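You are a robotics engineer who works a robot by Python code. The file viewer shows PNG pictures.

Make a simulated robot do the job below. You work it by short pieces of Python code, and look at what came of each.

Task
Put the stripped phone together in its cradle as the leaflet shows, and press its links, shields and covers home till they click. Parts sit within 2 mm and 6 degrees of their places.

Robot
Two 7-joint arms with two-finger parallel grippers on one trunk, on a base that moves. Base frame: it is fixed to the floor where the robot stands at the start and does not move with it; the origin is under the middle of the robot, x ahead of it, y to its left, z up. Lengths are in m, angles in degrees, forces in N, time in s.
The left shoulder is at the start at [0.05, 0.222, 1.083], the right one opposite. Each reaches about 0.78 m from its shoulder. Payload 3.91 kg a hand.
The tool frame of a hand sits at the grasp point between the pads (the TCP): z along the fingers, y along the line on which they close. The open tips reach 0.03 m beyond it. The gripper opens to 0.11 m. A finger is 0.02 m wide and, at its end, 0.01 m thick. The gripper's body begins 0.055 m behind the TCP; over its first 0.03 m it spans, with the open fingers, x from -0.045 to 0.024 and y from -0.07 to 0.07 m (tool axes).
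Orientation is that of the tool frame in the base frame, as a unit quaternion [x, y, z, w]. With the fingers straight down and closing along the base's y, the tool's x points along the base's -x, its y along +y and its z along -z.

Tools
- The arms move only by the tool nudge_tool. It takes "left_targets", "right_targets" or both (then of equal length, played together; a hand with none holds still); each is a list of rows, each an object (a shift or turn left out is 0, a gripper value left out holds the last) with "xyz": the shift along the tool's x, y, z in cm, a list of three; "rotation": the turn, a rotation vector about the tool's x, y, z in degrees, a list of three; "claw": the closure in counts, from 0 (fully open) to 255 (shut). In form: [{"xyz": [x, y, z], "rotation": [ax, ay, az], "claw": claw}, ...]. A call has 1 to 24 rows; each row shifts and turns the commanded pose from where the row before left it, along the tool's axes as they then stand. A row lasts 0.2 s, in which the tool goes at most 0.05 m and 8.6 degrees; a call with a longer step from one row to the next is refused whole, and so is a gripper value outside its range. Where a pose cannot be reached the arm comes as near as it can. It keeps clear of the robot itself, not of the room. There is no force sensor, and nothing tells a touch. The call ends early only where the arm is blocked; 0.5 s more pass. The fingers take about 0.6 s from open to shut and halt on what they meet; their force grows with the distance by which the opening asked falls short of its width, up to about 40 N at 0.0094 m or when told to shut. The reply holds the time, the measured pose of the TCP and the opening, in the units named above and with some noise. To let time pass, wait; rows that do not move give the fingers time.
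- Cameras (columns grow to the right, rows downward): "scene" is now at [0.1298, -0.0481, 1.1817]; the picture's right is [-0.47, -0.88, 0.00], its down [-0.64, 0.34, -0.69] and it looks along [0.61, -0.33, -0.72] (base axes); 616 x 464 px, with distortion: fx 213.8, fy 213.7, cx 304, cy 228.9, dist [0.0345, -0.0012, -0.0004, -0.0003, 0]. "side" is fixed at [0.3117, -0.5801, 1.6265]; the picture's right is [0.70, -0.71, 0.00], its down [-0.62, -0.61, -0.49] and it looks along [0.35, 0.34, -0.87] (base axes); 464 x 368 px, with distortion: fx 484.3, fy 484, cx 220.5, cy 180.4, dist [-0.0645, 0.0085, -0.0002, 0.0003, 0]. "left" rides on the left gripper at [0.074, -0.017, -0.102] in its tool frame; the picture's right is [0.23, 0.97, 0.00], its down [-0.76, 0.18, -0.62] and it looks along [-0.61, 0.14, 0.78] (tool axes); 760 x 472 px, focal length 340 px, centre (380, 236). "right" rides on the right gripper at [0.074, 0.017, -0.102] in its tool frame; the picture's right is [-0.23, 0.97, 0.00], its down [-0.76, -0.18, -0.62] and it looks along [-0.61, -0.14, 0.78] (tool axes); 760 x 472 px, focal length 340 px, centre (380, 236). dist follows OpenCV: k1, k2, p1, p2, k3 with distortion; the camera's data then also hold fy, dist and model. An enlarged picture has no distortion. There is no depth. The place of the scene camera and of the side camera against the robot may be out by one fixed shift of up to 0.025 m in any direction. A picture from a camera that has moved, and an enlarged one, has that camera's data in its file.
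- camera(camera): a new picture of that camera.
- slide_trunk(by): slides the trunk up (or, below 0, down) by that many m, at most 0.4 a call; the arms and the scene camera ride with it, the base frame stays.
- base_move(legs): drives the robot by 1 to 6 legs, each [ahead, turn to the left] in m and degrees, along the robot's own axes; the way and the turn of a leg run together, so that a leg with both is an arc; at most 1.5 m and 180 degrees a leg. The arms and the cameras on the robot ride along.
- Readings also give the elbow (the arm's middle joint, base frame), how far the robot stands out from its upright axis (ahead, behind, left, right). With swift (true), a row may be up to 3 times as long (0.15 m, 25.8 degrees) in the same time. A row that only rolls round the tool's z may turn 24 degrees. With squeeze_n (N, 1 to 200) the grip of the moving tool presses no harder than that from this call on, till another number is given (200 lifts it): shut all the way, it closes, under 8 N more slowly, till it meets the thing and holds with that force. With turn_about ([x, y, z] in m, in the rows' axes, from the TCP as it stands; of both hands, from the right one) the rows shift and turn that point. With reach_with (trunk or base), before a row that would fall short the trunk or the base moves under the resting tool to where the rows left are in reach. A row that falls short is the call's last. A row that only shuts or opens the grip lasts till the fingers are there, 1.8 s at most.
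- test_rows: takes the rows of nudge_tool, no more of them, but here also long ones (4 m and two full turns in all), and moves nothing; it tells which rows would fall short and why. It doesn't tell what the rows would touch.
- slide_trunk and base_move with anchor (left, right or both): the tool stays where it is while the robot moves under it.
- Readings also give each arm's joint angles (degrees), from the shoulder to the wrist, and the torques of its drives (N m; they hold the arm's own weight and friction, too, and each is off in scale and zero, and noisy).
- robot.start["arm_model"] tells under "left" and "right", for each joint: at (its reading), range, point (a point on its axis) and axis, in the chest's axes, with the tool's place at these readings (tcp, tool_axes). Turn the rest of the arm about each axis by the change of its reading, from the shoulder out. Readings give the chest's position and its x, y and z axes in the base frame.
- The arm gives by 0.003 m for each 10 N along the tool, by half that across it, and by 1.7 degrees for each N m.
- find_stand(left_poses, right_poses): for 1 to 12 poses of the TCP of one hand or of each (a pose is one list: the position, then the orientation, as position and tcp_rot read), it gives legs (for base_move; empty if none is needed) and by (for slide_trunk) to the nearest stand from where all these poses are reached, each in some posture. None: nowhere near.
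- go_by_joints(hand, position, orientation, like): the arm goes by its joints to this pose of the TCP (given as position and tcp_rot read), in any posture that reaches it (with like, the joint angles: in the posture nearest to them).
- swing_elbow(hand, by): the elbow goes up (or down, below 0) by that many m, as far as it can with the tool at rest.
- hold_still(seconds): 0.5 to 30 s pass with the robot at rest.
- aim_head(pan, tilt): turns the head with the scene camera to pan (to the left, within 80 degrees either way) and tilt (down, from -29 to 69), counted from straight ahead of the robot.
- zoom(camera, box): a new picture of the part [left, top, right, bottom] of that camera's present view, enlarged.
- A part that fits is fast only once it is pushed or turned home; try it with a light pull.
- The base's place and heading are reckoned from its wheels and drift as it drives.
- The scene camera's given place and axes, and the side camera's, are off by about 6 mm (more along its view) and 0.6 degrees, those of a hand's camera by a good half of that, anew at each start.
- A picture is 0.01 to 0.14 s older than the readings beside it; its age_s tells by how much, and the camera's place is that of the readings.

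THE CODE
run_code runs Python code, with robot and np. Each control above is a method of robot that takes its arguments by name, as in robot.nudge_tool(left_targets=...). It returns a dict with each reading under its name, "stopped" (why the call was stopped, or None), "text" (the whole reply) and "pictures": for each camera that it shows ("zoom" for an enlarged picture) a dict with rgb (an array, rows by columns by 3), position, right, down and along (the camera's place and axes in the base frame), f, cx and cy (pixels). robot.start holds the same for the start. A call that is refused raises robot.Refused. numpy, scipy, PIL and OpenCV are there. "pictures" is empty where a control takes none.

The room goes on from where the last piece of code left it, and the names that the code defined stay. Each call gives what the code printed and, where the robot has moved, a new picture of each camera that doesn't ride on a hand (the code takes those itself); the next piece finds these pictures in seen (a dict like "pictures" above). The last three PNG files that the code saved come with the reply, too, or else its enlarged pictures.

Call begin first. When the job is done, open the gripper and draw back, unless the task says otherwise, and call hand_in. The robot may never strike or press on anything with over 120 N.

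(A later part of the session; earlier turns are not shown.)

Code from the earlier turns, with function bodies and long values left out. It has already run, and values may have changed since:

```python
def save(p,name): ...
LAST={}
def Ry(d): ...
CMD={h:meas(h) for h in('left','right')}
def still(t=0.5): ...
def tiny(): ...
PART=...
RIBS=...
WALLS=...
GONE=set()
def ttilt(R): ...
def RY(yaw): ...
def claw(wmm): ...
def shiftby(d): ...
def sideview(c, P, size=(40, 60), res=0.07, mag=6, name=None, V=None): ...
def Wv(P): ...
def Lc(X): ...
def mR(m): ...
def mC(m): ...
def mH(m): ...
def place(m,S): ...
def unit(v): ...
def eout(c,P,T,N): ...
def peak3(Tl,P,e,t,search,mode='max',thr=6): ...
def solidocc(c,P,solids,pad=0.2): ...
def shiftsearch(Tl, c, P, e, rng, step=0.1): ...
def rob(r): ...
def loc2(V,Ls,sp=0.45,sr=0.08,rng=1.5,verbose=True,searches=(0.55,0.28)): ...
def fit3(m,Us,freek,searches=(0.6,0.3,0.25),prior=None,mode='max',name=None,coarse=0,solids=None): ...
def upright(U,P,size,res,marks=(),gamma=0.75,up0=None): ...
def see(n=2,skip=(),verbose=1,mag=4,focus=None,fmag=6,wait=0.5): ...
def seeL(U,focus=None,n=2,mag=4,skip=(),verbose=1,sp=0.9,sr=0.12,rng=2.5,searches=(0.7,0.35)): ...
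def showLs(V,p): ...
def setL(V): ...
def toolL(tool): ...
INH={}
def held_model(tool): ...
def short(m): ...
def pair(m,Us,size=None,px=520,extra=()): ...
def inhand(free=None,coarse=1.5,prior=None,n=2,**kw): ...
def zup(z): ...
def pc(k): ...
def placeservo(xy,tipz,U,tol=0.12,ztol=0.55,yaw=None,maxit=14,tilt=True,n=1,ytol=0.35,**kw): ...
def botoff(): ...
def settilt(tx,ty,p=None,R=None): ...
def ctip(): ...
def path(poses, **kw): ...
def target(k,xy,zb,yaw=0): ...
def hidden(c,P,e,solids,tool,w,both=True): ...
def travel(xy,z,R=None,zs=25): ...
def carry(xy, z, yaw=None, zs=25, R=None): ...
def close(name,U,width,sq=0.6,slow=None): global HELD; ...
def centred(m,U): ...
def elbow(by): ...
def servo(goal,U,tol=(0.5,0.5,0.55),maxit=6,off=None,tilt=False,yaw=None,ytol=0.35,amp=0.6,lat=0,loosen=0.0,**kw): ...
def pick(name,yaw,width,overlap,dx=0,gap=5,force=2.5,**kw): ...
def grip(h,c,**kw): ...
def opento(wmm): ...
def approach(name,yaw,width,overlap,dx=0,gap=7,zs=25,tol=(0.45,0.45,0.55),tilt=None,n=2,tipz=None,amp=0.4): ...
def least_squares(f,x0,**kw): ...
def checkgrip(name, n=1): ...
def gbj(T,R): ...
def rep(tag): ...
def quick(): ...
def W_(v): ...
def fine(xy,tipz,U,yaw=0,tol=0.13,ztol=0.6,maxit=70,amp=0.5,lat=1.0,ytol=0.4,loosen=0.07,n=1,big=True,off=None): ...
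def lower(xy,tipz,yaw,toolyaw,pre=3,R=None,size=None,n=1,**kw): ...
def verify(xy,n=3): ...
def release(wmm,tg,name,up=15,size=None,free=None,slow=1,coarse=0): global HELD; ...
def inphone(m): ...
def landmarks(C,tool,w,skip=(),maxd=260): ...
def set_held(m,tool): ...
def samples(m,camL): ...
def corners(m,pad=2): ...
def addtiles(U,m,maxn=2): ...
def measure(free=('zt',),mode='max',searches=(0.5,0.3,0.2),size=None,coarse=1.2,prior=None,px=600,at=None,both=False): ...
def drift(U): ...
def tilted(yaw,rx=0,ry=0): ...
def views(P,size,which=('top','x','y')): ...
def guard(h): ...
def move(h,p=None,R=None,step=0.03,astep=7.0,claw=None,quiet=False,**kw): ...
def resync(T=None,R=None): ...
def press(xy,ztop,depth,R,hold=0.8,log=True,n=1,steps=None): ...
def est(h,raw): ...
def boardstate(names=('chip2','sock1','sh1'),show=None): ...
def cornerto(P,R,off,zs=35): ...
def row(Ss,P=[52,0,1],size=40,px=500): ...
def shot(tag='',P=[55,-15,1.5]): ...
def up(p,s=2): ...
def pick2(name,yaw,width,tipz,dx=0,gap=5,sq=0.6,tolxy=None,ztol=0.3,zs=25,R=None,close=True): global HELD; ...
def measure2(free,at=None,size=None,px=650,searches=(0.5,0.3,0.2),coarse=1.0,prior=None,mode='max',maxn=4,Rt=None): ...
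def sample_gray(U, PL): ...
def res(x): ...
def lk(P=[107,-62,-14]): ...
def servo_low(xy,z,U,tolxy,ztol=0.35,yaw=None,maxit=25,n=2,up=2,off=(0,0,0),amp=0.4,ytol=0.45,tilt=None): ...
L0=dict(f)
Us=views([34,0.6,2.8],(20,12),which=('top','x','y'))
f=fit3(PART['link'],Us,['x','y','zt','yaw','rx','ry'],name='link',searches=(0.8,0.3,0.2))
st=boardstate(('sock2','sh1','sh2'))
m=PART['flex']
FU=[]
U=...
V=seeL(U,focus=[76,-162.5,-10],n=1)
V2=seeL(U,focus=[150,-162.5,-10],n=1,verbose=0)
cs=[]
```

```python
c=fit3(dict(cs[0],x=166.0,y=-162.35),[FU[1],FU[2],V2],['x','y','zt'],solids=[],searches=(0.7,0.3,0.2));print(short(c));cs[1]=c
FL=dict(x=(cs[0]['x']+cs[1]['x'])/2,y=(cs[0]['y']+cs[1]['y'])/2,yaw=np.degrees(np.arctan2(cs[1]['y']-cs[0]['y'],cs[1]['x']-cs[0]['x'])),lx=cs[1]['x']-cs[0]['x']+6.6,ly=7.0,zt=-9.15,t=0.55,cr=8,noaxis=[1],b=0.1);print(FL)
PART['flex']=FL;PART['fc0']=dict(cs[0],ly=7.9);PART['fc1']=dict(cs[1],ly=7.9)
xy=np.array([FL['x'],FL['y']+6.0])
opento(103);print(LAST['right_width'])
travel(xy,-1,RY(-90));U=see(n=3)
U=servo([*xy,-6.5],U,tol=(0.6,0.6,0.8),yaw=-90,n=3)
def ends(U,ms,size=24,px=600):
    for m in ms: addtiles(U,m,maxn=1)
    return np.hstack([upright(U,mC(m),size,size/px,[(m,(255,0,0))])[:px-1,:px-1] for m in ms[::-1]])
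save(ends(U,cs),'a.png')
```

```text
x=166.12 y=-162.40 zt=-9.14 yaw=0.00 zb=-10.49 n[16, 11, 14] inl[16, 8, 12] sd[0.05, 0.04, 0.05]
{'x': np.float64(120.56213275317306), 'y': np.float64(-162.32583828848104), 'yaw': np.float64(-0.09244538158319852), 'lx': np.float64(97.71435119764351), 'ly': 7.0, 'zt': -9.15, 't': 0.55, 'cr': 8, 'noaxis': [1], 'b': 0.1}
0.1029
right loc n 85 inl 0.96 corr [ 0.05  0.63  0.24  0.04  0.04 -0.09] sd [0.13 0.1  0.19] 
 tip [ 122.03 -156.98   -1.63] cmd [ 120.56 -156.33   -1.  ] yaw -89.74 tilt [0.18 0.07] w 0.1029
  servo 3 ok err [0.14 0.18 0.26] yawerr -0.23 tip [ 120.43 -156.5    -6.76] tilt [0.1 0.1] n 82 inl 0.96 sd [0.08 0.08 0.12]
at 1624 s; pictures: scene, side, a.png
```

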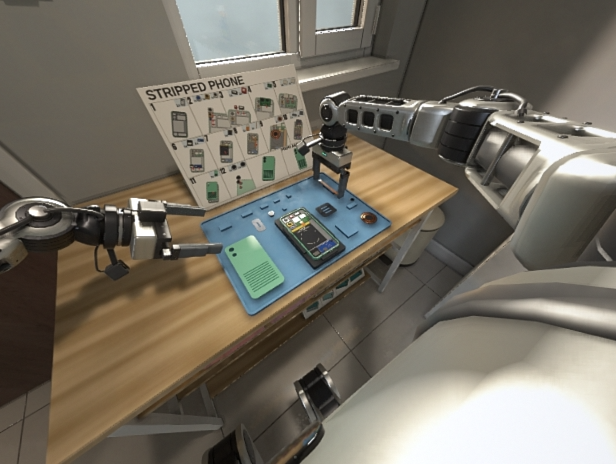

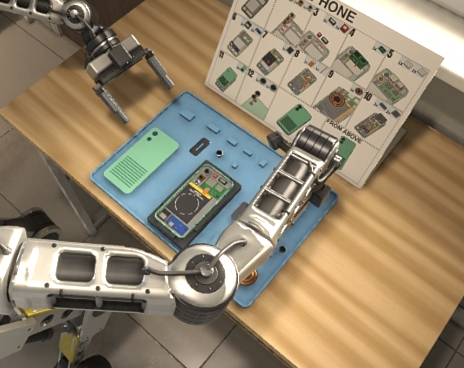

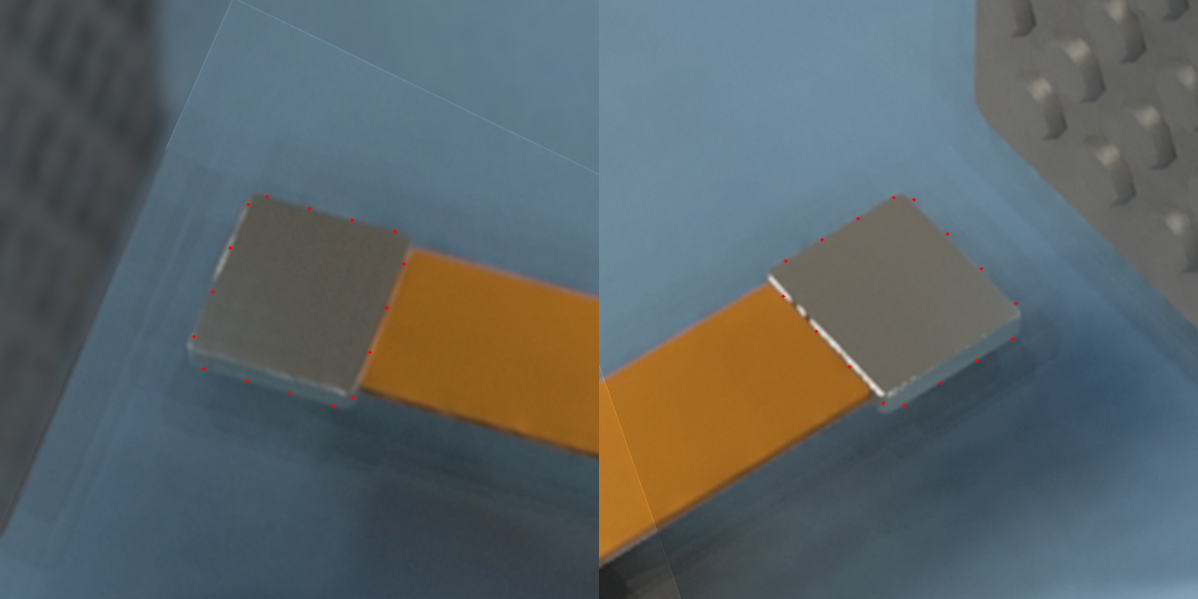

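```python
U=servo_low(xy,-11.6,U,(0.3,0.45),ztol=0.3,yaw=-90,maxit=50,n=2,tilt=0.3,amp=0.25,ytol=0.35)
if U['ok']:
    grip('right',255,squeeze_n=1);still(1.0);print(LAST['right_width'])
    U=see(n=3);save(ends(U,cs),'a.png')
else: tiny()
```

```text
low 4 True err [-0.3  -0.3  -0.23] yawerr -0.13 tip [ 120.86 -156.02  -11.37] tilt [0.2 0. ] inl 0.97 sd [0.09 0.08 0.12]
0.0977
right loc n 71 inl 0.93 corr [-0.24  0.75  0.07  0.04  0.09  0.06] sd [0.17 0.11 0.2 ] 
 tip [ 120.23 -156.05  -12.23] cmd [ 120.19 -157.28  -11.56] yaw -89.80 tilt [0.17 0.01] w 0.0977
at 1633 s; pictures: scene, side, a.png
```

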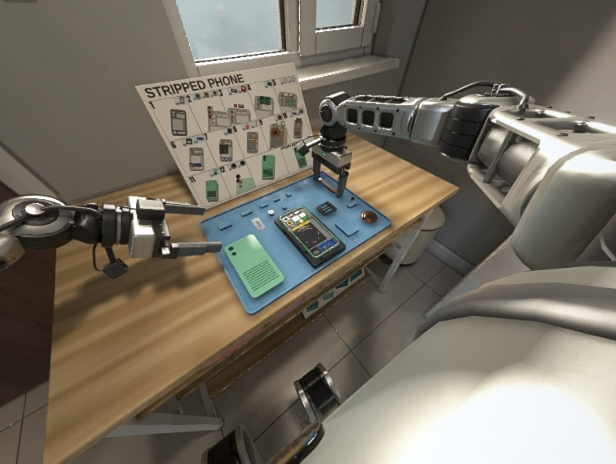

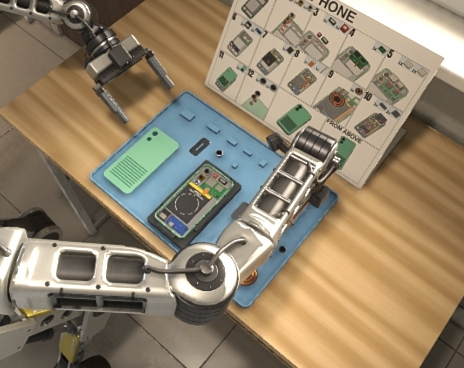

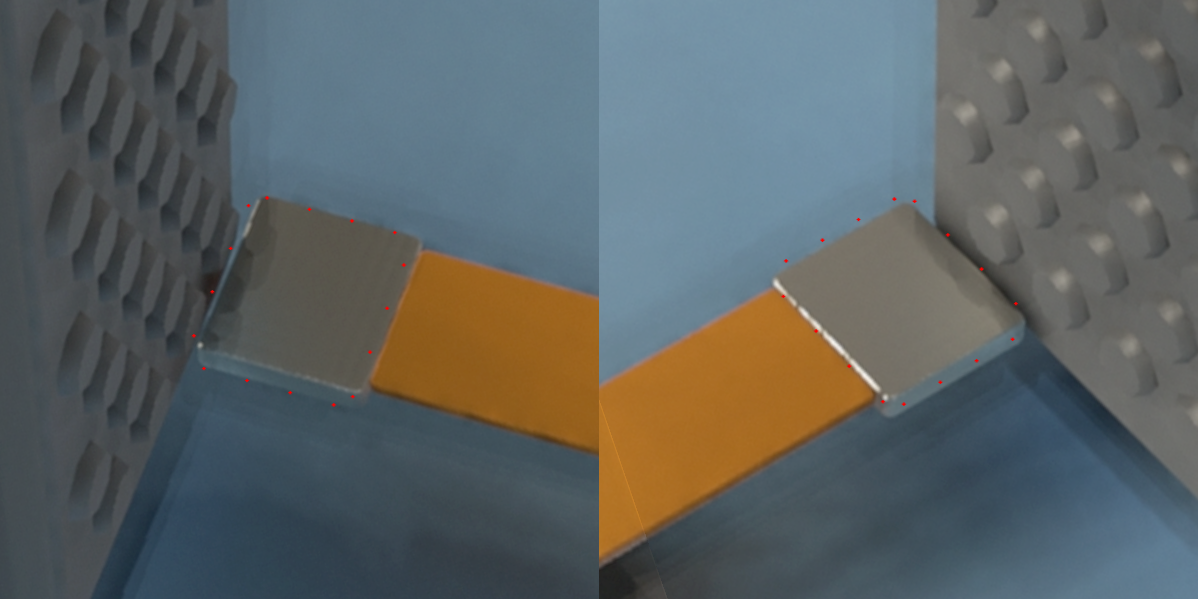

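```python
PART.pop('fc0');PART.pop('fc1');HELD='flex';set_held(centred(FL,U),U['tool']);print(INH['off'])
def conns(h):
    out=[]
    for s in(-1,1):
        c=mC(h)+mR(h)@np.array([s*45.55,0,h['t']/2]);out.append(dict(x=c[0],y=c[1],zt=c[2],yaw=h['yaw'],rx=h.get('rx',0),ry=h.get('ry',0),lx=6.6,ly=7.9,t=1.35,b=0.1,cr=0.6))
    return out
path([(ctip()+[0,0,5],CMD['right'][1],5)]);U=see(n=1,verbose=0);save(ends(U,conns(held_model(U['tool'])),px=500),'b.png');print(LAST['right_width'])
travel((40,-10),22,RY(-90));U=see(n=3);h=held_model(U['tool']);V=seeL(U,n=1);cc=conns(h);fs=[]
for c in cc:
    addtiles(U,c,maxn=1);addtiles(V,c,maxn=1)
    g=fit3(c,[U,V],['x','y','zt','rx'],solids=[],coarse=1.0,searches=(0.6,0.3,0.2),prior=dict(rx=2));print(short(c));print(short(g));fs.append(g)
save(np.vstack([ends(U,fs,px=500),ends(V,fs,px=500)]),'a.png');print(LAST['right_width'])
```

```text
[-6.279  -0.05   -2.8092]
0.0977
right loc n 336 inl 0.95 corr [-0.63 -0.41  0.31 -0.06  0.04  0.03] sd [0.02 0.03 0.06] 
 tip [ 38.95 -10.4   21.4 ] cmd [ 40. -10.  22.] yaw -89.74 tilt [ 0.06 -0.02] w 0.0977
left loc n 296 inl 0.91 corr [-0.22 -0.14 -0.94  0.07 -0.12  0.03] sd [0.47 0.34 0.24] 
x=-6.63 y=-16.65 zt=24.57 yaw=-0.03 rx=-0.03 ry=0.10 zb=23.22 
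x=-6.66 y=-17.65 zt=23.82 yaw=-0.03 rx=0.11 ry=0.10 zb=22.47 n[12, 12] inl[9, 12] sd[0.07, 0.08, 0.05, 0.61]
x=84.47 y=-16.70 zt=24.41 yaw=-0.03 rx=-0.03 ry=0.10 zb=23.06 
x=84.45 y=-16.74 zt=24.47 yaw=-0.03 rx=0.88 ry=0.10 zb=23.12 n[14, 11] inl[14, 11] sd[0.05, 0.07, 0.05, 0.62]
0.0977
at 1639 s; pictures: scene, side, b.png, a.png
```

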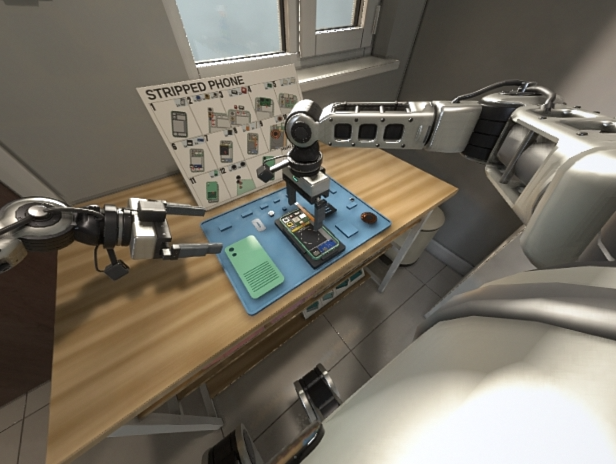

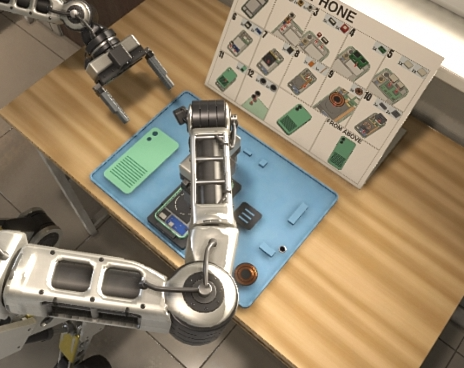

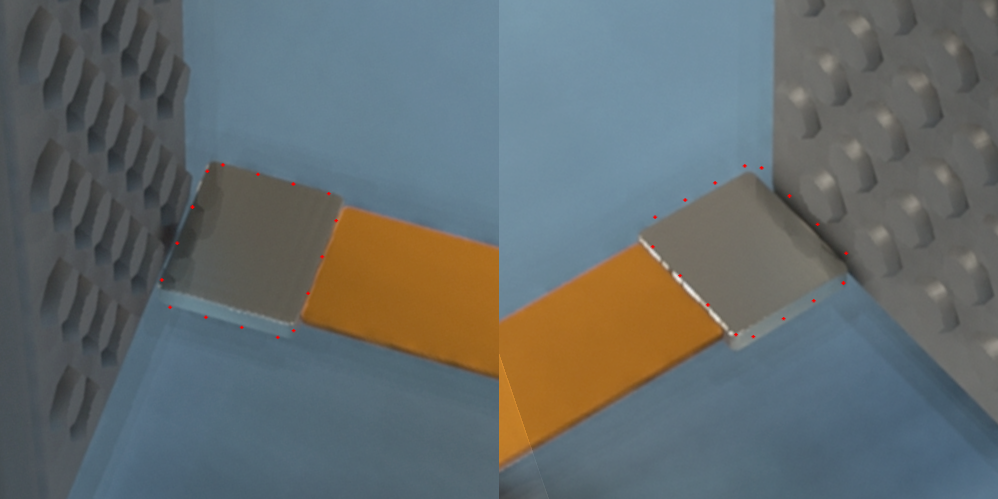

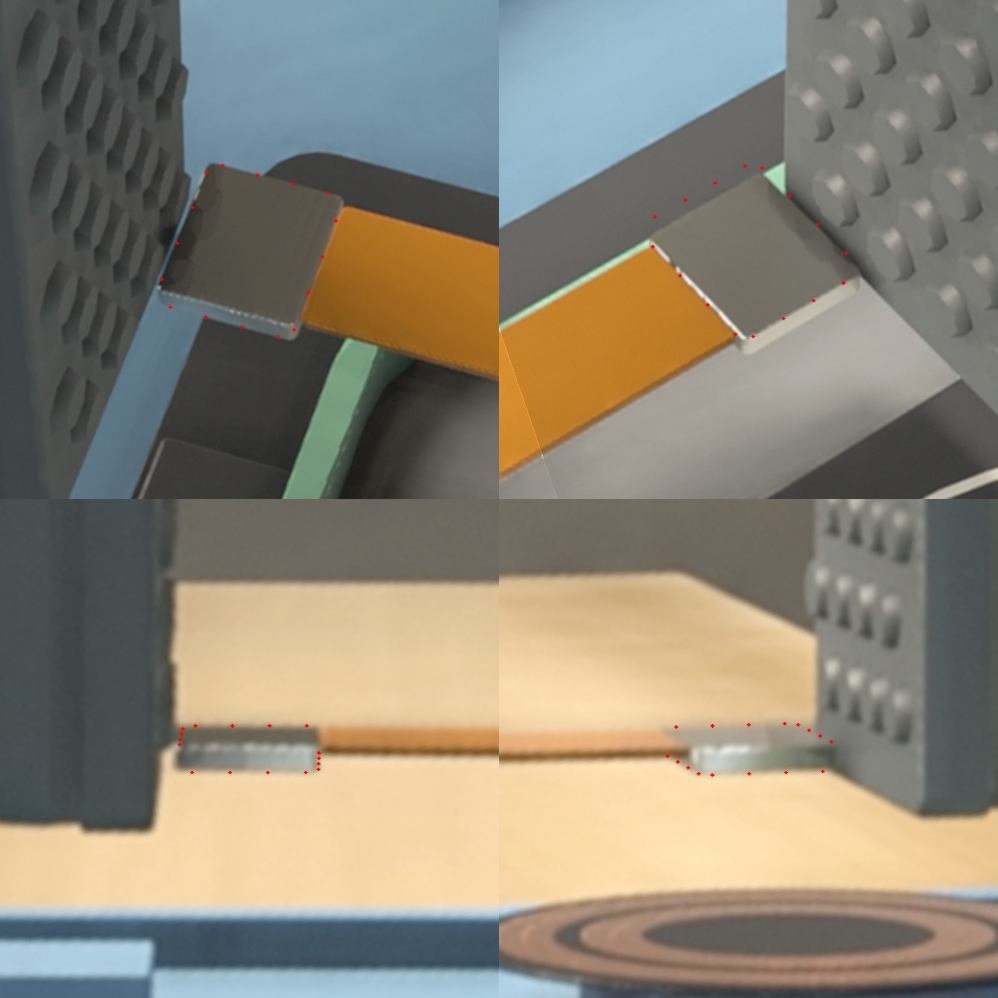

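```python
g=fit3(dict(cc[0],zt=23.95),[U,V],['x','y','zt'],solids=[],searches=(0.3,0.2,0.2));print(short(g));fs[0]=g
save(np.vstack([ends(U,fs,px=500),ends(V,fs,px=500)]),'a.png')
a,b=[np.array([q['x'],q['y'],q['zt']]) for q in fs];d=b-a;c=(a+b)/2
f=dict(FL,x=c[0],y=c[1],zt=c[2],yaw=np.degrees(np.arctan2(d[1],d[0])),ry=-np.degrees(np.arcsin(d[2]/np.linalg.norm(d))),rx=0.3);print(short(f),np.linalg.norm(d))
```

```text
x=-6.52 y=-16.81 zt=23.94 yaw=-0.03 rx=-0.03 ry=0.10 zb=22.59 n[15, 13] inl[13, 13] sd[0.07, 0.06, 0.05]
x=38.97 y=-16.77 zt=24.20 yaw=0.04 rx=0.30 ry=-0.33 zb=23.65  90.97246582732949
at 1639 s; pictures: a.png
```

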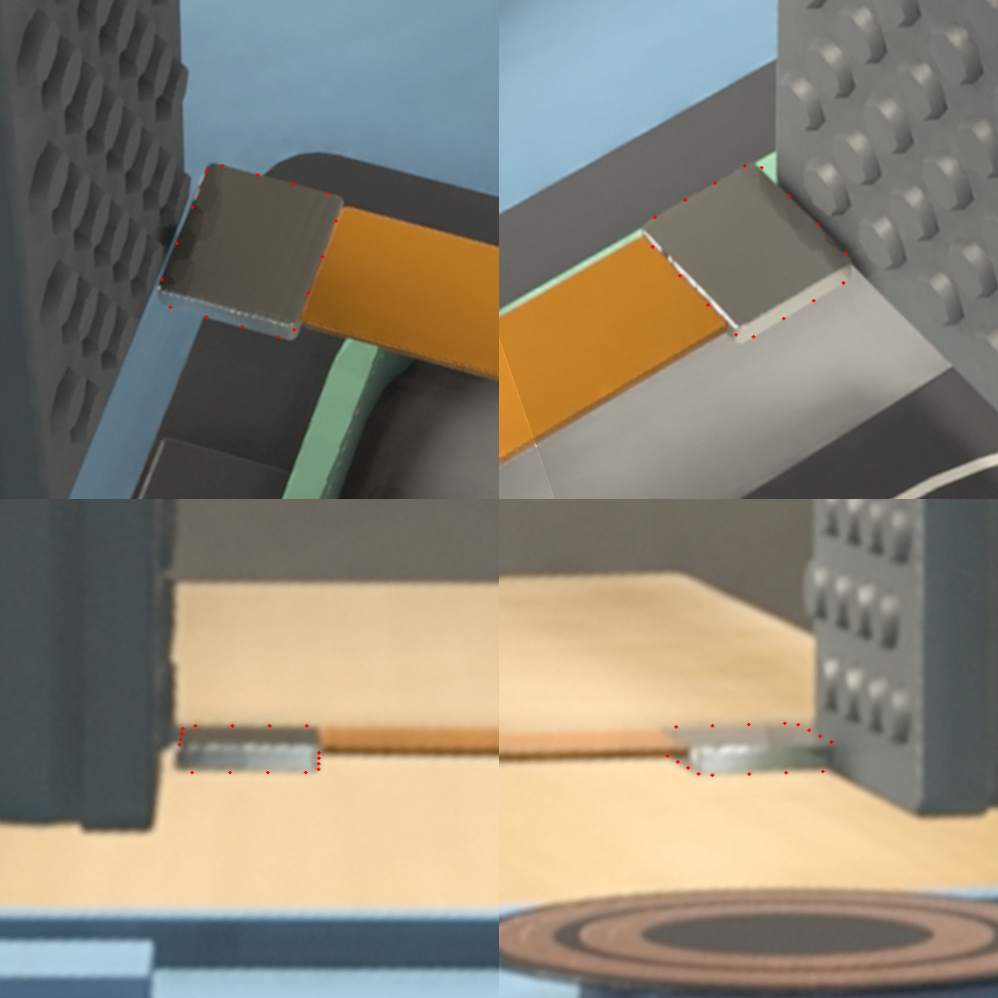

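```python
set_held(f,U['tool']);print(INH['off'])
xy=np.array([-6.37,-23.87])
carry(xy,11,-90);U=see(n=2,verbose=0)
U=placeservo(xy,5.3,U,tol=0.6,ztol=0.7,yaw=0,n=2,ytol=0.3,maxit=3)
U=fine(xy,2.4,U,yaw=0,n=2,tol=(0.2,0.15),ztol=0.38,ytol=0.2,amp=0.25,lat=0.7)
h=held_model(U['tool']);print(short(h));cc=conns(h);V=seeL(U,n=1)
for c in cc:
    addtiles(U,c,maxn=1);g=fit3(c,[U],['x','y'],solids=[],searches=(0.3,0.2));print(short(c),'|',short(g))
save(np.vstack([ends(U,cc,px=500),ends(V,cc,px=500)]),'a.png');print(LAST['right_width'])
```

```text
[-6.3769 -0.0078 -2.5213]
  servo 2 ok err [-0.41  0.16 -0.13] yawerr -0.06 tip [ -5.98 -17.66   5.42] tilt [ 0.2 -0. ] n 257 inl 0.95 sd [0.02 0.02 0.03] 
  fine 28 ok err [-0.18  0.01  0.08] yawerr -0.10 tip [ -6.22 -17.52   2.32] tilt [-0.2 -0.3] n 255 inl 0.95 sd [0.02 0.02 0.04] 
x=-6.19 y=-23.88 zt=5.15 yaw=0.10 rx=0.04 ry=-0.07 zb=4.60 
left loc n 298 inl 0.94 corr [-0.21 -0.21 -0.72  0.12 -0.13  0.02] sd [0.33 0.41 0.28] 
x=-51.74 y=-23.96 zt=5.09 yaw=0.10 rx=0.04 ry=-0.07 zb=3.74  | x=-51.74 y=-23.92 zt=5.09 yaw=0.10 rx=0.04 ry=-0.07 zb=3.74 n[14] inl[13] sd[0.06, 0.06]
x=39.36 y=-23.80 zt=5.20 yaw=0.10 rx=0.04 ry=-0.07 zb=3.85  | x=39.31 y=-23.79 zt=5.20 yaw=0.10 rx=0.04 ry=-0.07 zb=3.85 n[15] inl[12] sd[0.06, 0.05]
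0.0977
at 1689 s; pictures: scene, side, a.png
```

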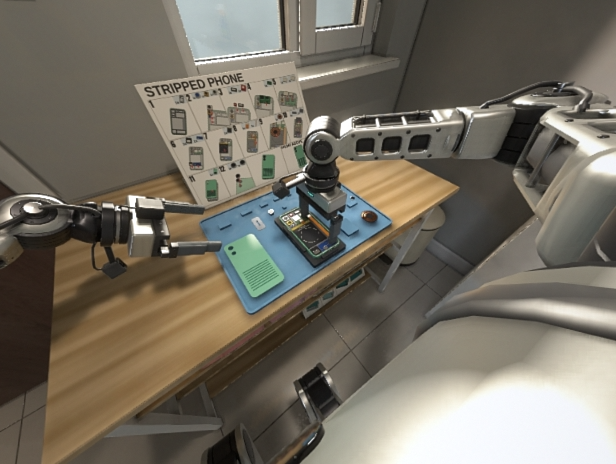

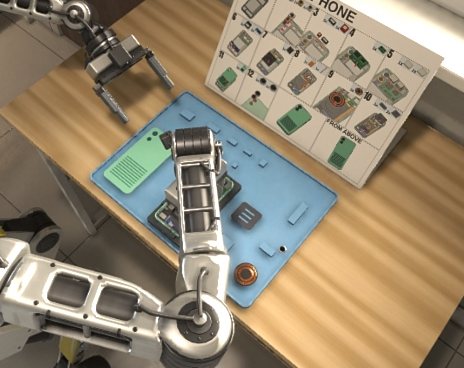

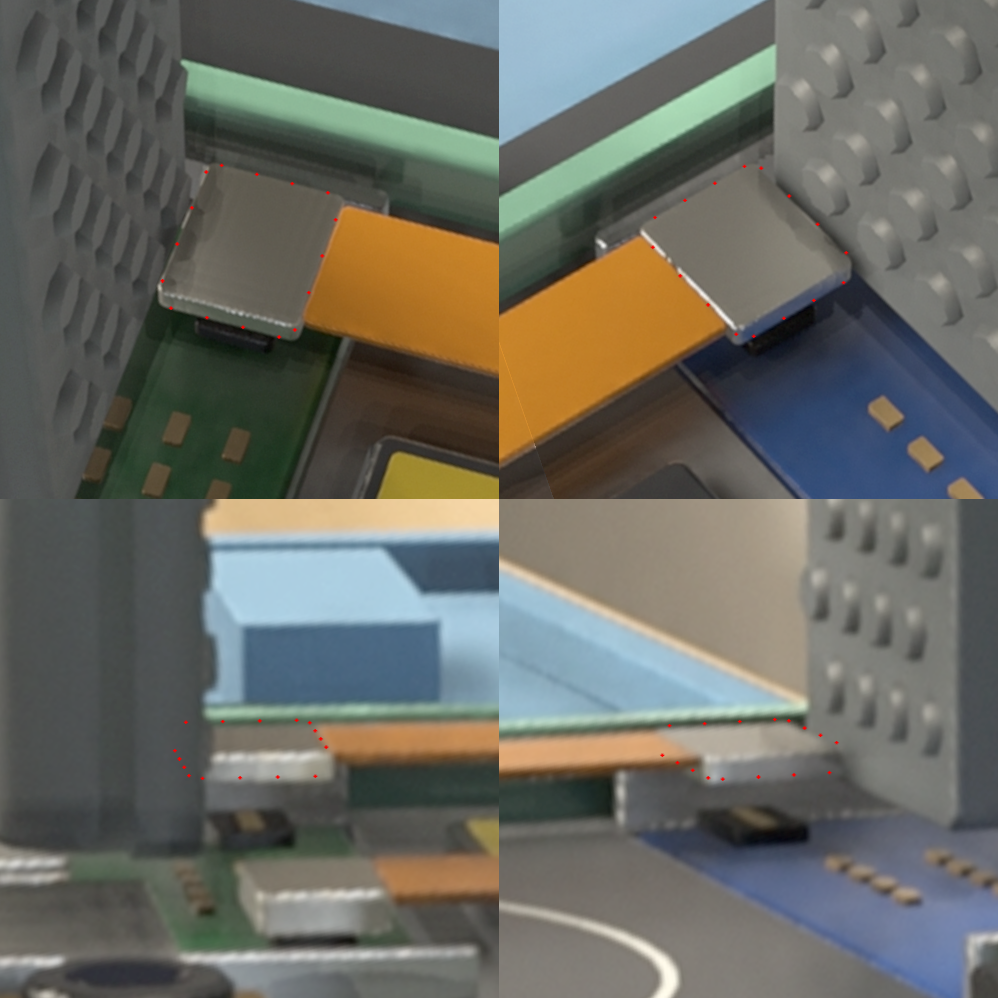

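```python
tg=dict(FL,x=-6.2,y=-23.88,zt=2.42,yaw=0.1,rx=0,ry=0)
grip('right',claw(101.5),squeeze_n=1);still(1.0);print(LAST['right_width']);shiftby([0,0,22]);HELD=None;PART['flex']=tg;GONE.update(['sock2','sock3','flex'])
opento(110)
def flexstate(tg):
    travel((-6,-15),30,RY(-90));U=see(n=3);V=seeL(U,n=1,verbose=0);fs=[]
    for c in conns(tg):
        addtiles(U,c,maxn=1);addtiles(V,c,maxn=1)
        g=fit3(c,[U,V],['x','y','zt'],solids=[PART['link']]+RIBS+WALLS,searches=(0.45,0.25,0.2));print(short(g));fs.append(g)
    save(np.vstack([ends(U,fs,px=600),ends(V,fs,px=600)]),'a.png');return fs
fs0=flexstate(tg)
```

```text
0.1015
right loc n 352 inl 0.93 corr [-0.47  0.12 -0.53 -0.04  0.07  0.06] sd [0.04 0.03 0.03] 
 tip [ -6.31 -15.39  29.58] cmd [ -6. -15.  30.] yaw -89.76 tilt [-0.17 -0.2 ] w 0.1098
x=-51.25 y=-23.98 zt=2.50 yaw=0.10 rx=0.00 ry=0.00 zb=1.15 n[14, 14] inl[14, 9] sd[0.07, 0.06, 0.05]
x=39.82 y=-24.19 zt=2.46 yaw=0.10 rx=0.00 ry=0.00 zb=1.11 n[11, 16] inl[8, 12] sd[0.04, 0.09, 0.05]
at 1694 s; pictures: scene, side, a.png
```

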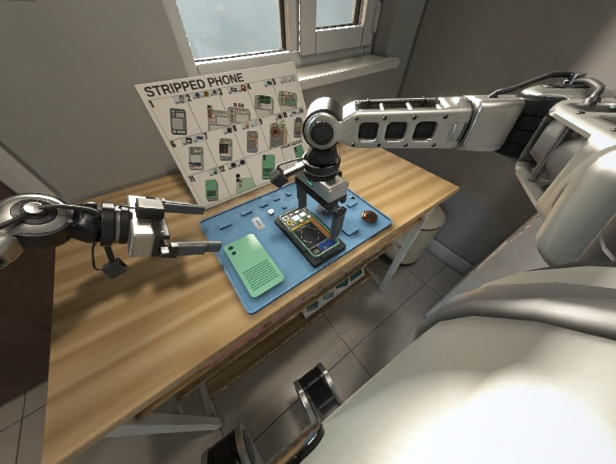

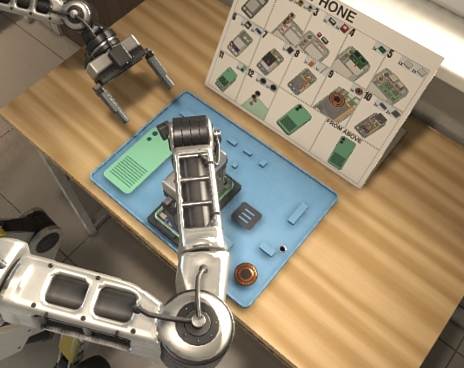

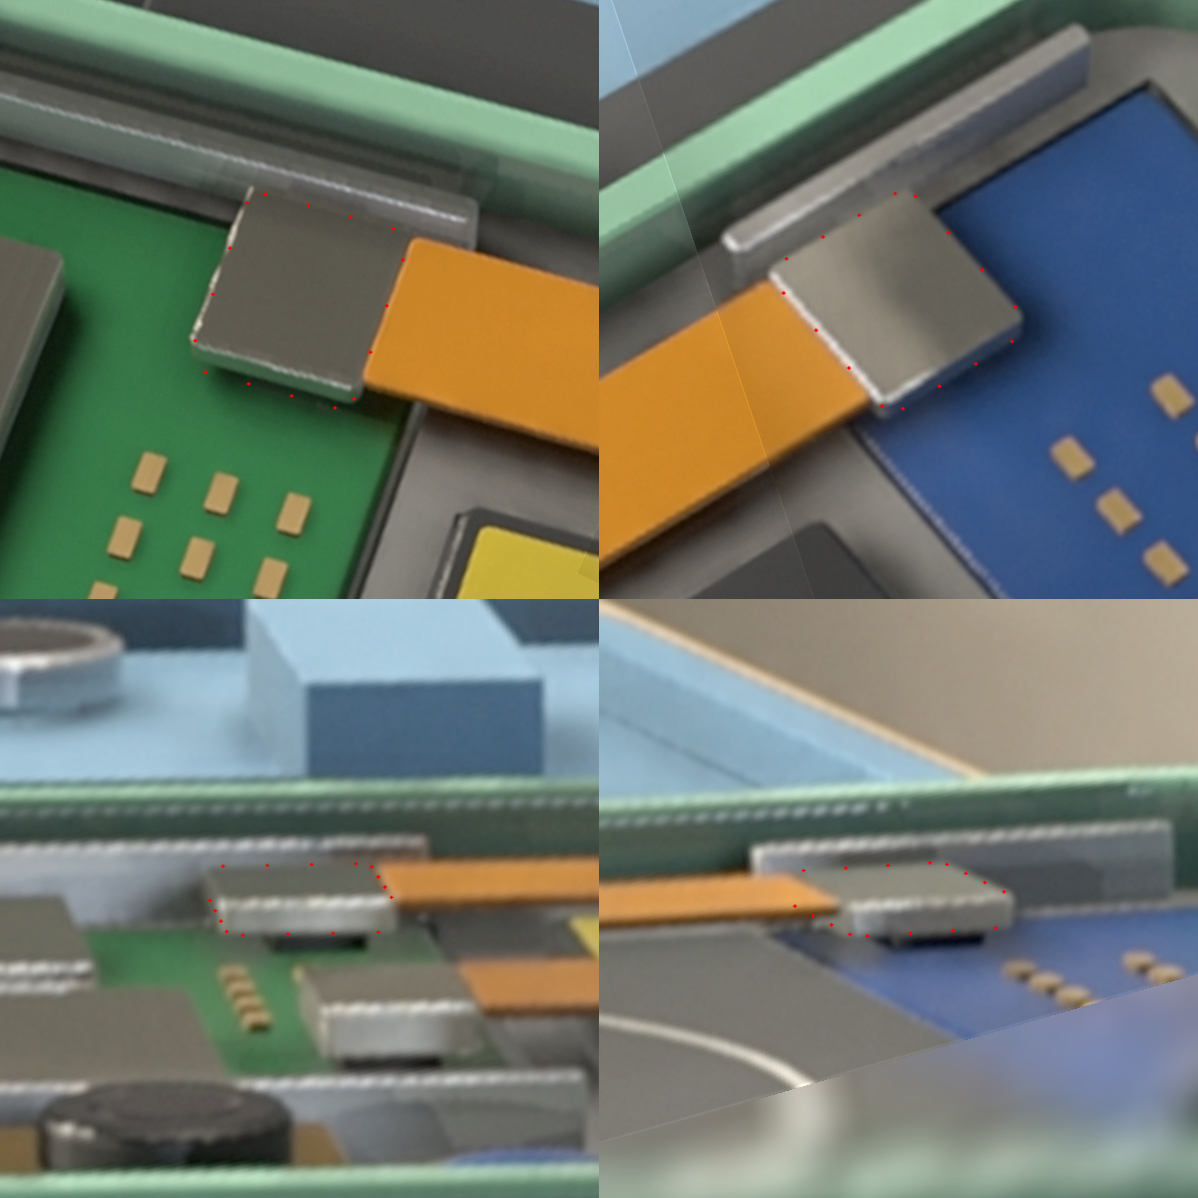

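```python
def press2(xy,ztop,steps,R,off,hold=0.8,tol=0.6,n=1,zs=25):
    off=np.array(off,float)
    if LAST['right_width']>0.002: grip('right',255,squeeze_n=10)
    cornerto([*xy,ztop+7],R,off,zs=zs);U=see(n=2,verbose=0)
    U=servo([*xy,ztop+1.6],U,tol=(tol,tol,0.6),maxit=5,n=2,amp=0.2,off=off)
    t,Rm=toolL(U['tool']);c=t+Rm@off;T=ctip();tq0=np.array(LAST['right_joint torques'])
    for d in steps:
        path([(T+[0,0,ztop-d-c[2]],CMD['right'][1],2)])
        U=see(n=n,verbose=0);t,Rm=toolL(U['tool']);q=t+Rm@off
        print('  over %.1f'%d,'contact pt',q.round(2),'F~%.1f'%((q[2]-(ztop-d))*3.33),'dtq',(np.array(LAST['right_joint torques'])-tq0).round(1)[:4],'inl %.2f'%U['inl'])
    still(hold);path([(T+[0,0,ztop+1-c[2]],CMD['right'][1],4),(T+[0,0,ztop+12-c[2]],CMD['right'][1],2)]);return U
PART['flex'].update(x=-5.7,y=-24.1,zt=2.47)
Rl=RY(-90)*Ry(14);OFE=[-9.7,0,-0.55]
U=press2([39.3,-24.0],2.47,[0,1,2,3,4.5],Rl,OFE)
zup(30);opento(110);fs1=flexstate(dict(tg,x=-6.05,y=-24,zt=2.55,yaw=0))
```

```text
servo 3 ok err [ 0.24  0.05 -0.41] yawerr 0.00 tip [ 39.   -14.51   6.31] tilt [-0.1 13.9] n 270 inl 0.97 sd [0.02 0.02 0.06] 
  over 0.0 contact pt [ 39.66 -23.31   2.46] F~-0.0 dtq [ 0.2  0.  -0.   0.1] inl 0.98
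  over 1.0 contact pt [ 38.89 -23.75   2.31] F~2.8 dtq [-0.7 -0.6 -0.8 -0.5] inl 0.98
  over 2.0 contact pt [ 38.91 -23.76   2.18] F~5.7 dtq [-1.4 -0.4 -1.3 -0.4] inl 0.98
  over 3.0 contact pt [ 38.93 -23.76   2.16] F~9.0 dtq [-1.9 -0.6 -1.8 -0.6] inl 0.99
  over 4.5 contact pt [ 38.94 -23.76   2.12] F~13.8 dtq [-2.6 -0.8 -2.2 -0.8] inl 0.98
right loc n 340 inl 0.94 corr [-0.83 -0.12 -0.01 -0.08  0.01 -0.11] sd [0.03 0.03 0.03] 
 tip [ -6.64 -15.54  30.18] cmd [ -6. -15.  30.] yaw -90.06 tilt [ 0.18 -0.04] w 0.11
x=-51.99 y=-23.73 zt=2.65 yaw=0.00 rx=0.00 ry=0.00 zb=1.30 n[15, 15] inl[15, 12] sd[0.05, 0.06, 0.05]
x=39.16 y=-24.39 zt=2.56 yaw=0.00 rx=0.00 ry=0.00 zb=1.21 n[13, 12] inl[10, 11] sd[0.05, 0.1, 0.06]
at 1716 s; pictures: scene, side, a.png
```

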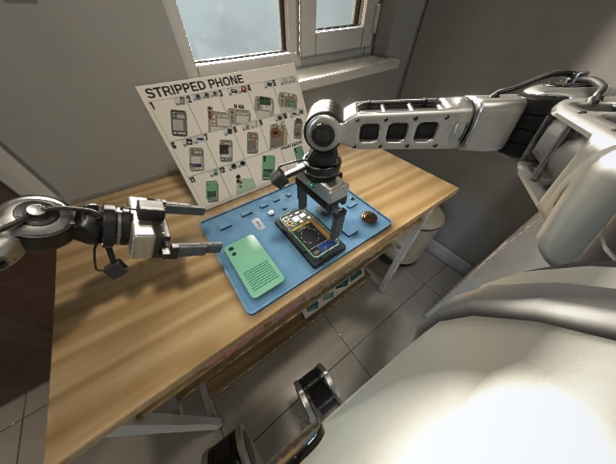

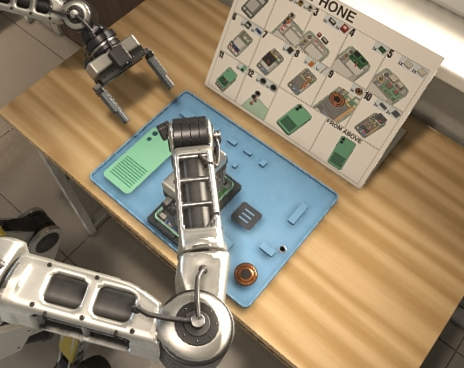

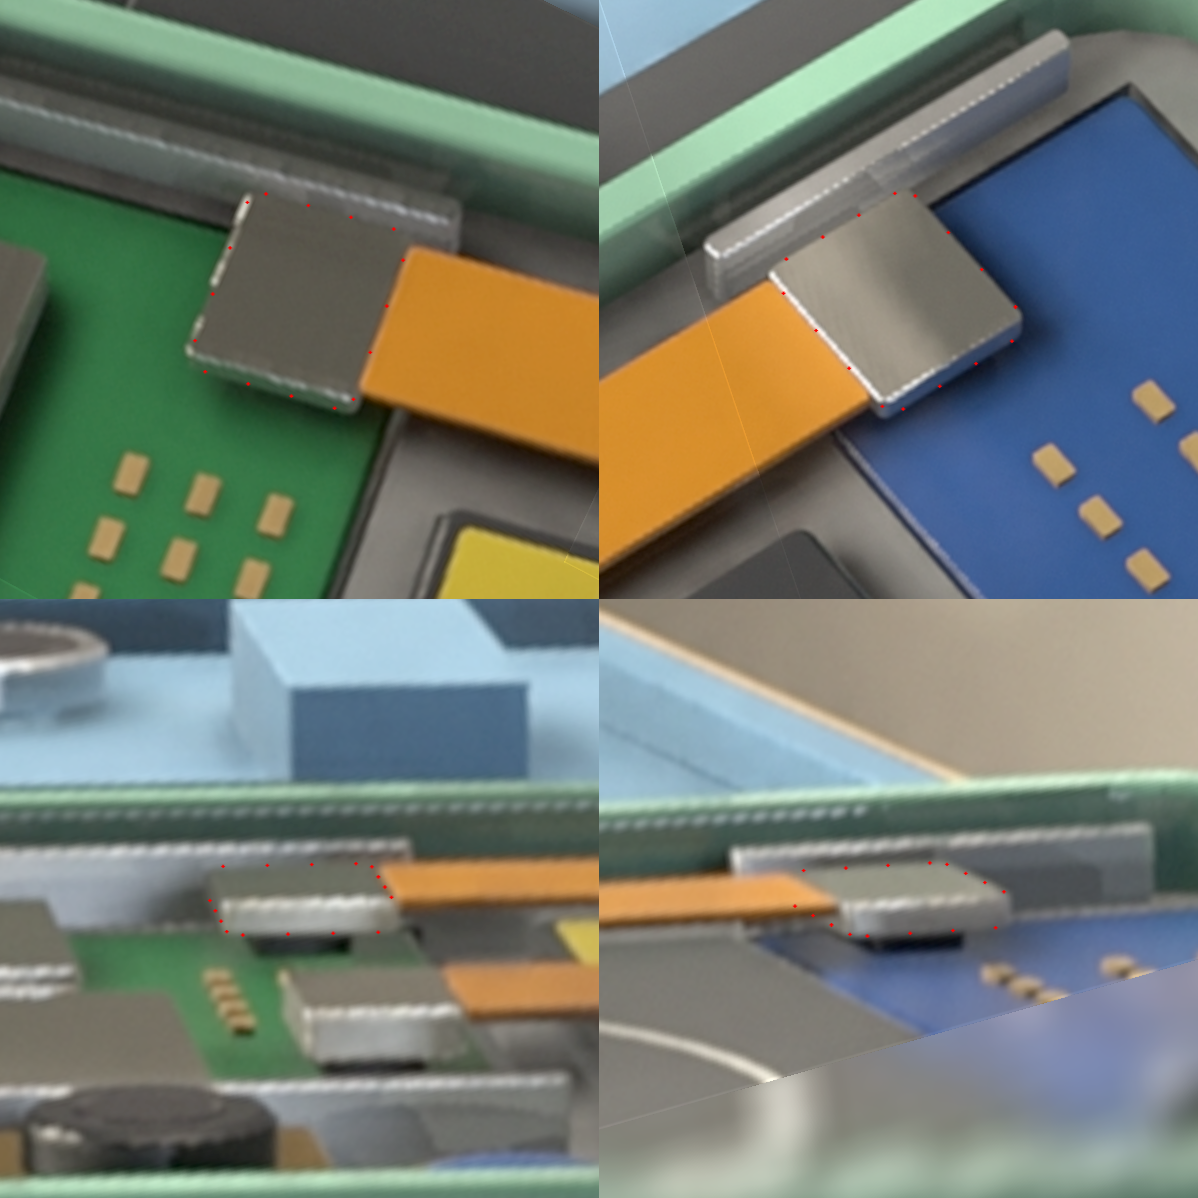

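```python
PART['flex'].update(x=-6.42,y=-23.9,zt=2.63,yaw=0)
U=press2([-52.0,-23.9],2.5,[0,1,2,3,4.5],Rl,OFE)
zup(30);opento(110);fs2=flexstate(dict(tg,x=-6.42,y=-23.85,zt=2.63,yaw=0))
```

```text
servo 2 ok err [0.58 0.27 0.39] yawerr 0.00 tip [-52.58 -14.63   5.55] tilt [-0.1 14. ] n 235 inl 0.95 sd [0.03 0.06 0.09] 
  over 0.0 contact pt [-52.5  -24.11   3.76] F~4.2 dtq [ 0.1  0.1 -0.1  0.1] inl 0.97
  over 1.0 contact pt [-52.5  -24.13   2.73] F~4.1 dtq [ 0.1 -0.  -0.1  0.1] inl 0.97
  over 2.0 contact pt [-52.27 -24.13   2.34] F~6.1 dtq [-0.9 -0.2 -0.7 -0.1] inl 0.94
  over 3.0 contact pt [-52.25 -24.21   2.22] F~9.1 dtq [-1.6  0.4 -1.6 -0.5] inl 0.97
  over 4.5 contact pt [-52.25 -24.26   2.13] F~13.8 dtq [-2.   0.2 -2.2 -0.7] inl 0.97
right loc n 350 inl 0.91 corr [ 0.52 -0.13 -0.18 -0.07  0.02 -0.17] sd [0.04 0.03 0.03] 
 tip [ -6.14 -16.01  29.2 ] cmd [ -6. -15.  30.] yaw -90.10 tilt [-0.08 -0.04] w 0.1099
x=-51.96 y=-23.71 zt=2.67 yaw=0.00 rx=0.00 ry=0.00 zb=1.32 n[15, 15] inl[15, 12] sd[0.06, 0.06, 0.05]
x=39.26 y=-24.34 zt=2.59 yaw=0.00 rx=0.00 ry=0.00 zb=1.24 n[14, 12] inl[11, 11] sd[0.05, 0.07, 0.06]
at 1736 s; pictures: scene, side, a.png
```

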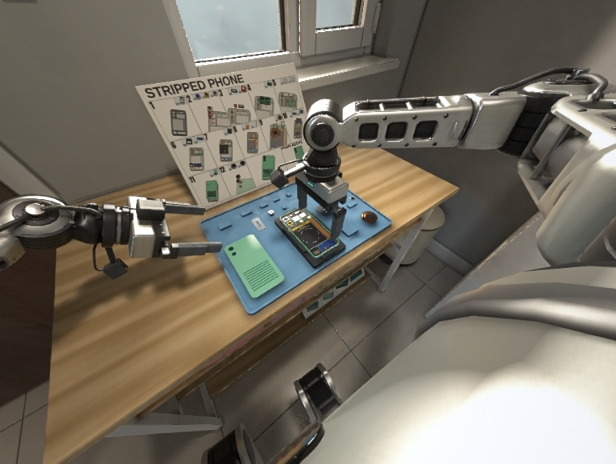

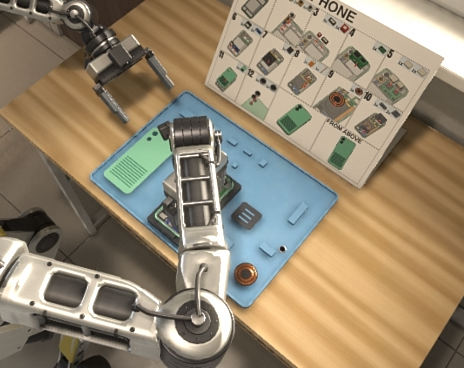

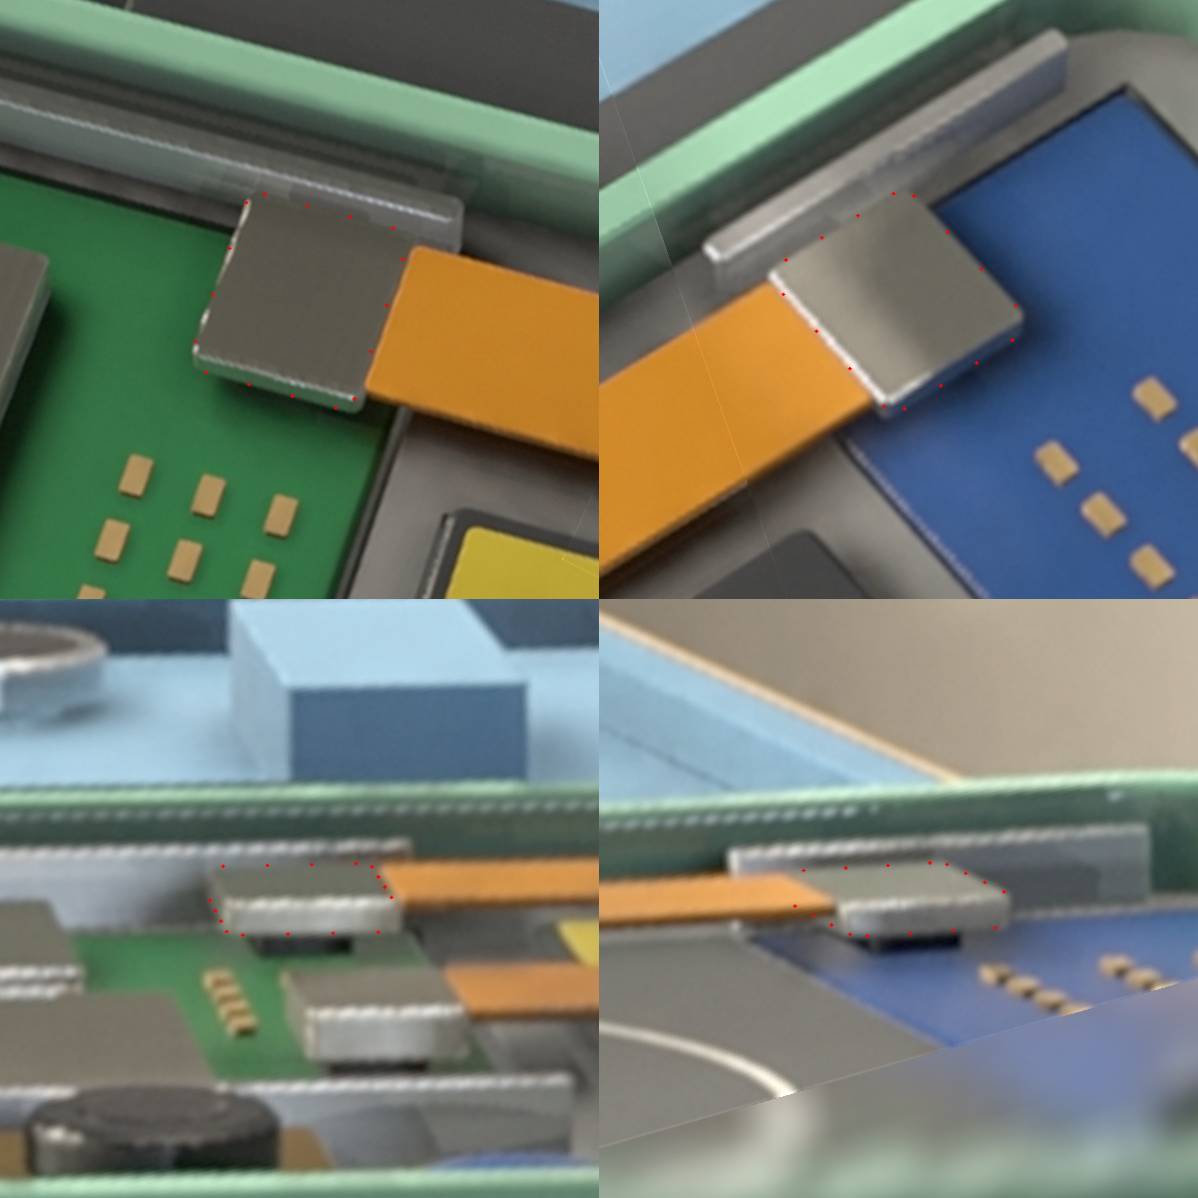

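```python
PART['flex'].update(x=-6.4,y=-23.85,zt=2.65,yaw=0)
m=PART['coil'];xy=np.array([m['x'],m['y']])
opento(49);travel(xy,-1,RY(-90),zs=30);U=see(n=3)
U=servo([*xy,-6.5],U,tol=(0.6,0.6,0.8),yaw=-90,n=3)
U=servo_low(xy,-11.6,U,(0.4,0.6),ztol=0.35,yaw=-90,maxit=40,n=3,tilt=0.4,amp=0.25)
addtiles(U,m,maxn=4);V=seeL(U,n=1,focus=mC(m));addtiles(V,m);save(pair(m,[U,V],size=70,px=700),'a.png');print(LAST['right_joint angles'])
```

```text
right loc n 62 inl 0.97 corr [ 0.19 -0.13  0.2  -0.03 -0.04 -0.05] sd [0.06 0.1  0.15] 
 tip [ -44.06 -163.82   -1.84] cmd [ -43.93 -163.12   -1.  ] yaw -90.04 tilt [-0.04 -0.05] w 0.049
  servo 2 ok err [-0.02  0.55 -0.14] yawerr 0.03 tip [ -43.91 -163.67   -6.36] tilt [-0.  0.] n 63 inl 0.94 sd [0.05 0.1  0.14] 
  low 1 True err [ 0.    0.41 -0.29] yawerr -0.02 tip [ -43.93 -163.52  -11.31] tilt [ 0.  -0.4] inl 0.96 sd [0.05 0.1  0.14]
left loc n 326 inl 0.93 corr [ 0.   -0.24 -0.89  0.1  -0.12 -0.04] sd [0.21 0.29 0.23] 
[68.1, 81.9, -85.1, 105.4, 82.0, -74.9, 110.5]
at 1744 s; pictures: scene, side, a.png
```

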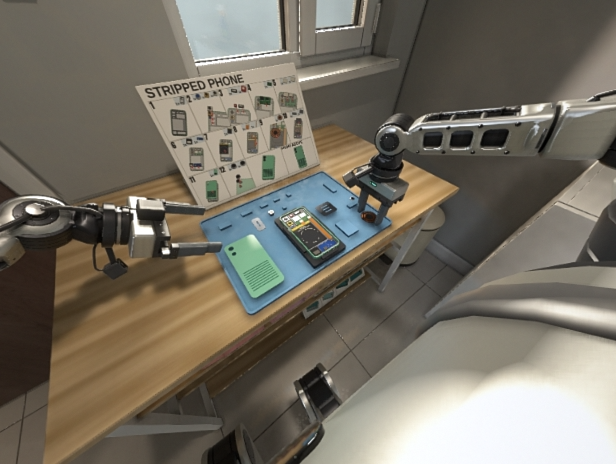

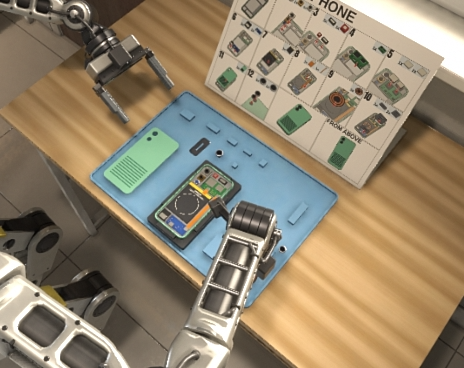

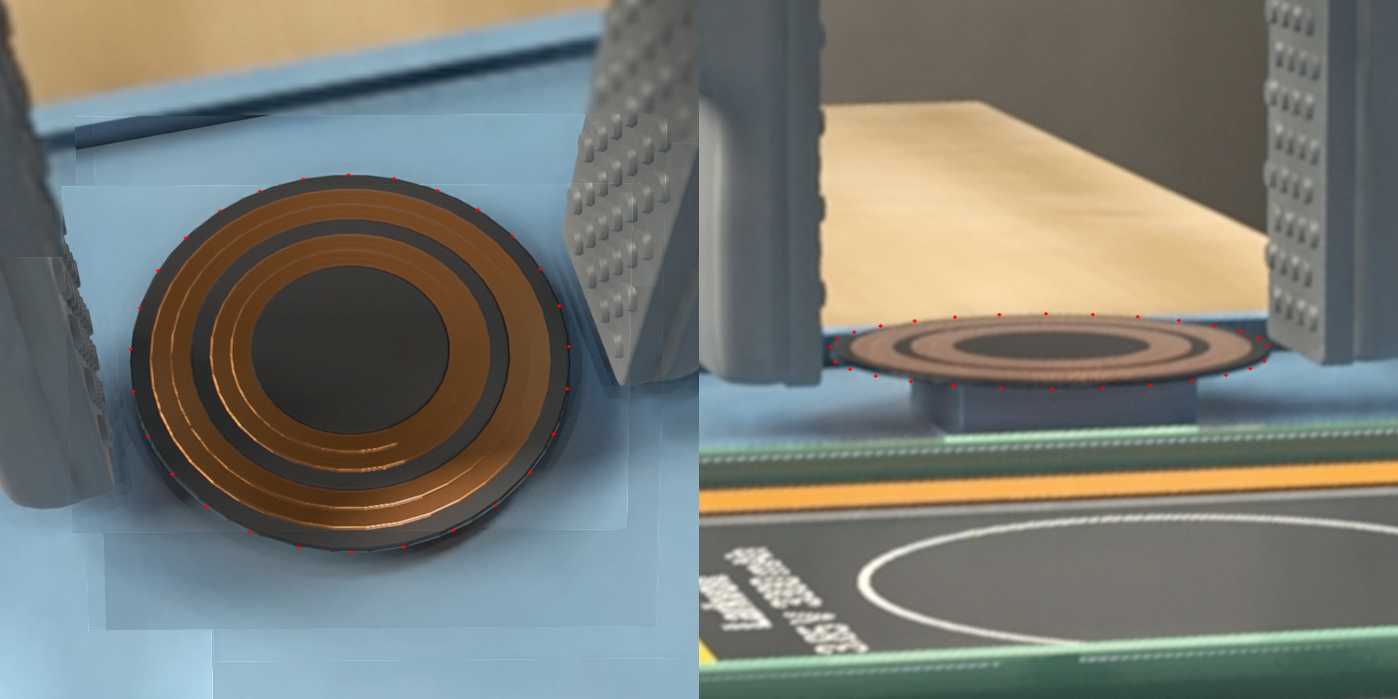

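```python
path([(ctip()+[0,0,-1],CMD['right'][1],1)]);U=see(n=3)
grip('right',255,squeeze_n=1);still(1.0);print(LAST['right_width'])
U=see(n=3);addtiles(U,m,maxn=4);V=seeL(U,n=1,focus=mC(m));addtiles(V,m)
f=fit3(m,[U,V],['x','y','zt','rx','ry'],name='coil',coarse=1.5,searches=(0.6,0.3));print(short(f))
save(pair(f,[U,V],size=64,px=700),'a.png')
```

```text
right loc n 68 inl 0.97 corr [ 0.22  0.18  0.36 -0.02 -0.04 -0.01] sd [0.05 0.1  0.14] 
 tip [ -43.95 -163.47  -12.32] cmd [ -44.53 -163.38  -12.24] yaw -89.99 tilt [ 0.03 -0.33] w 0.049
0.0433
right loc n 66 inl 0.97 corr [ 0.18  0.22  0.43 -0.02 -0.04 -0.01] sd [0.06 0.1  0.14] 
 tip [ -43.96 -163.39  -12.27] cmd [ -44.53 -163.38  -12.24] yaw -89.99 tilt [ 0.02 -0.33] w 0.0433
left loc n 329 inl 0.91 corr [ 0.03 -0.23 -0.86  0.1  -0.12 -0.04] sd [0.21 0.29 0.23] 
x=-43.93 y=-163.19 zt=-9.28 yaw=0.00 rx=0.12 ry=0.15 zb=-10.08 n[26, 21] inl[21, 18] sd[0.04, 0.05, 0.04, 0.09, 0.15]
at 1747 s; pictures: scene, side, a.png
```

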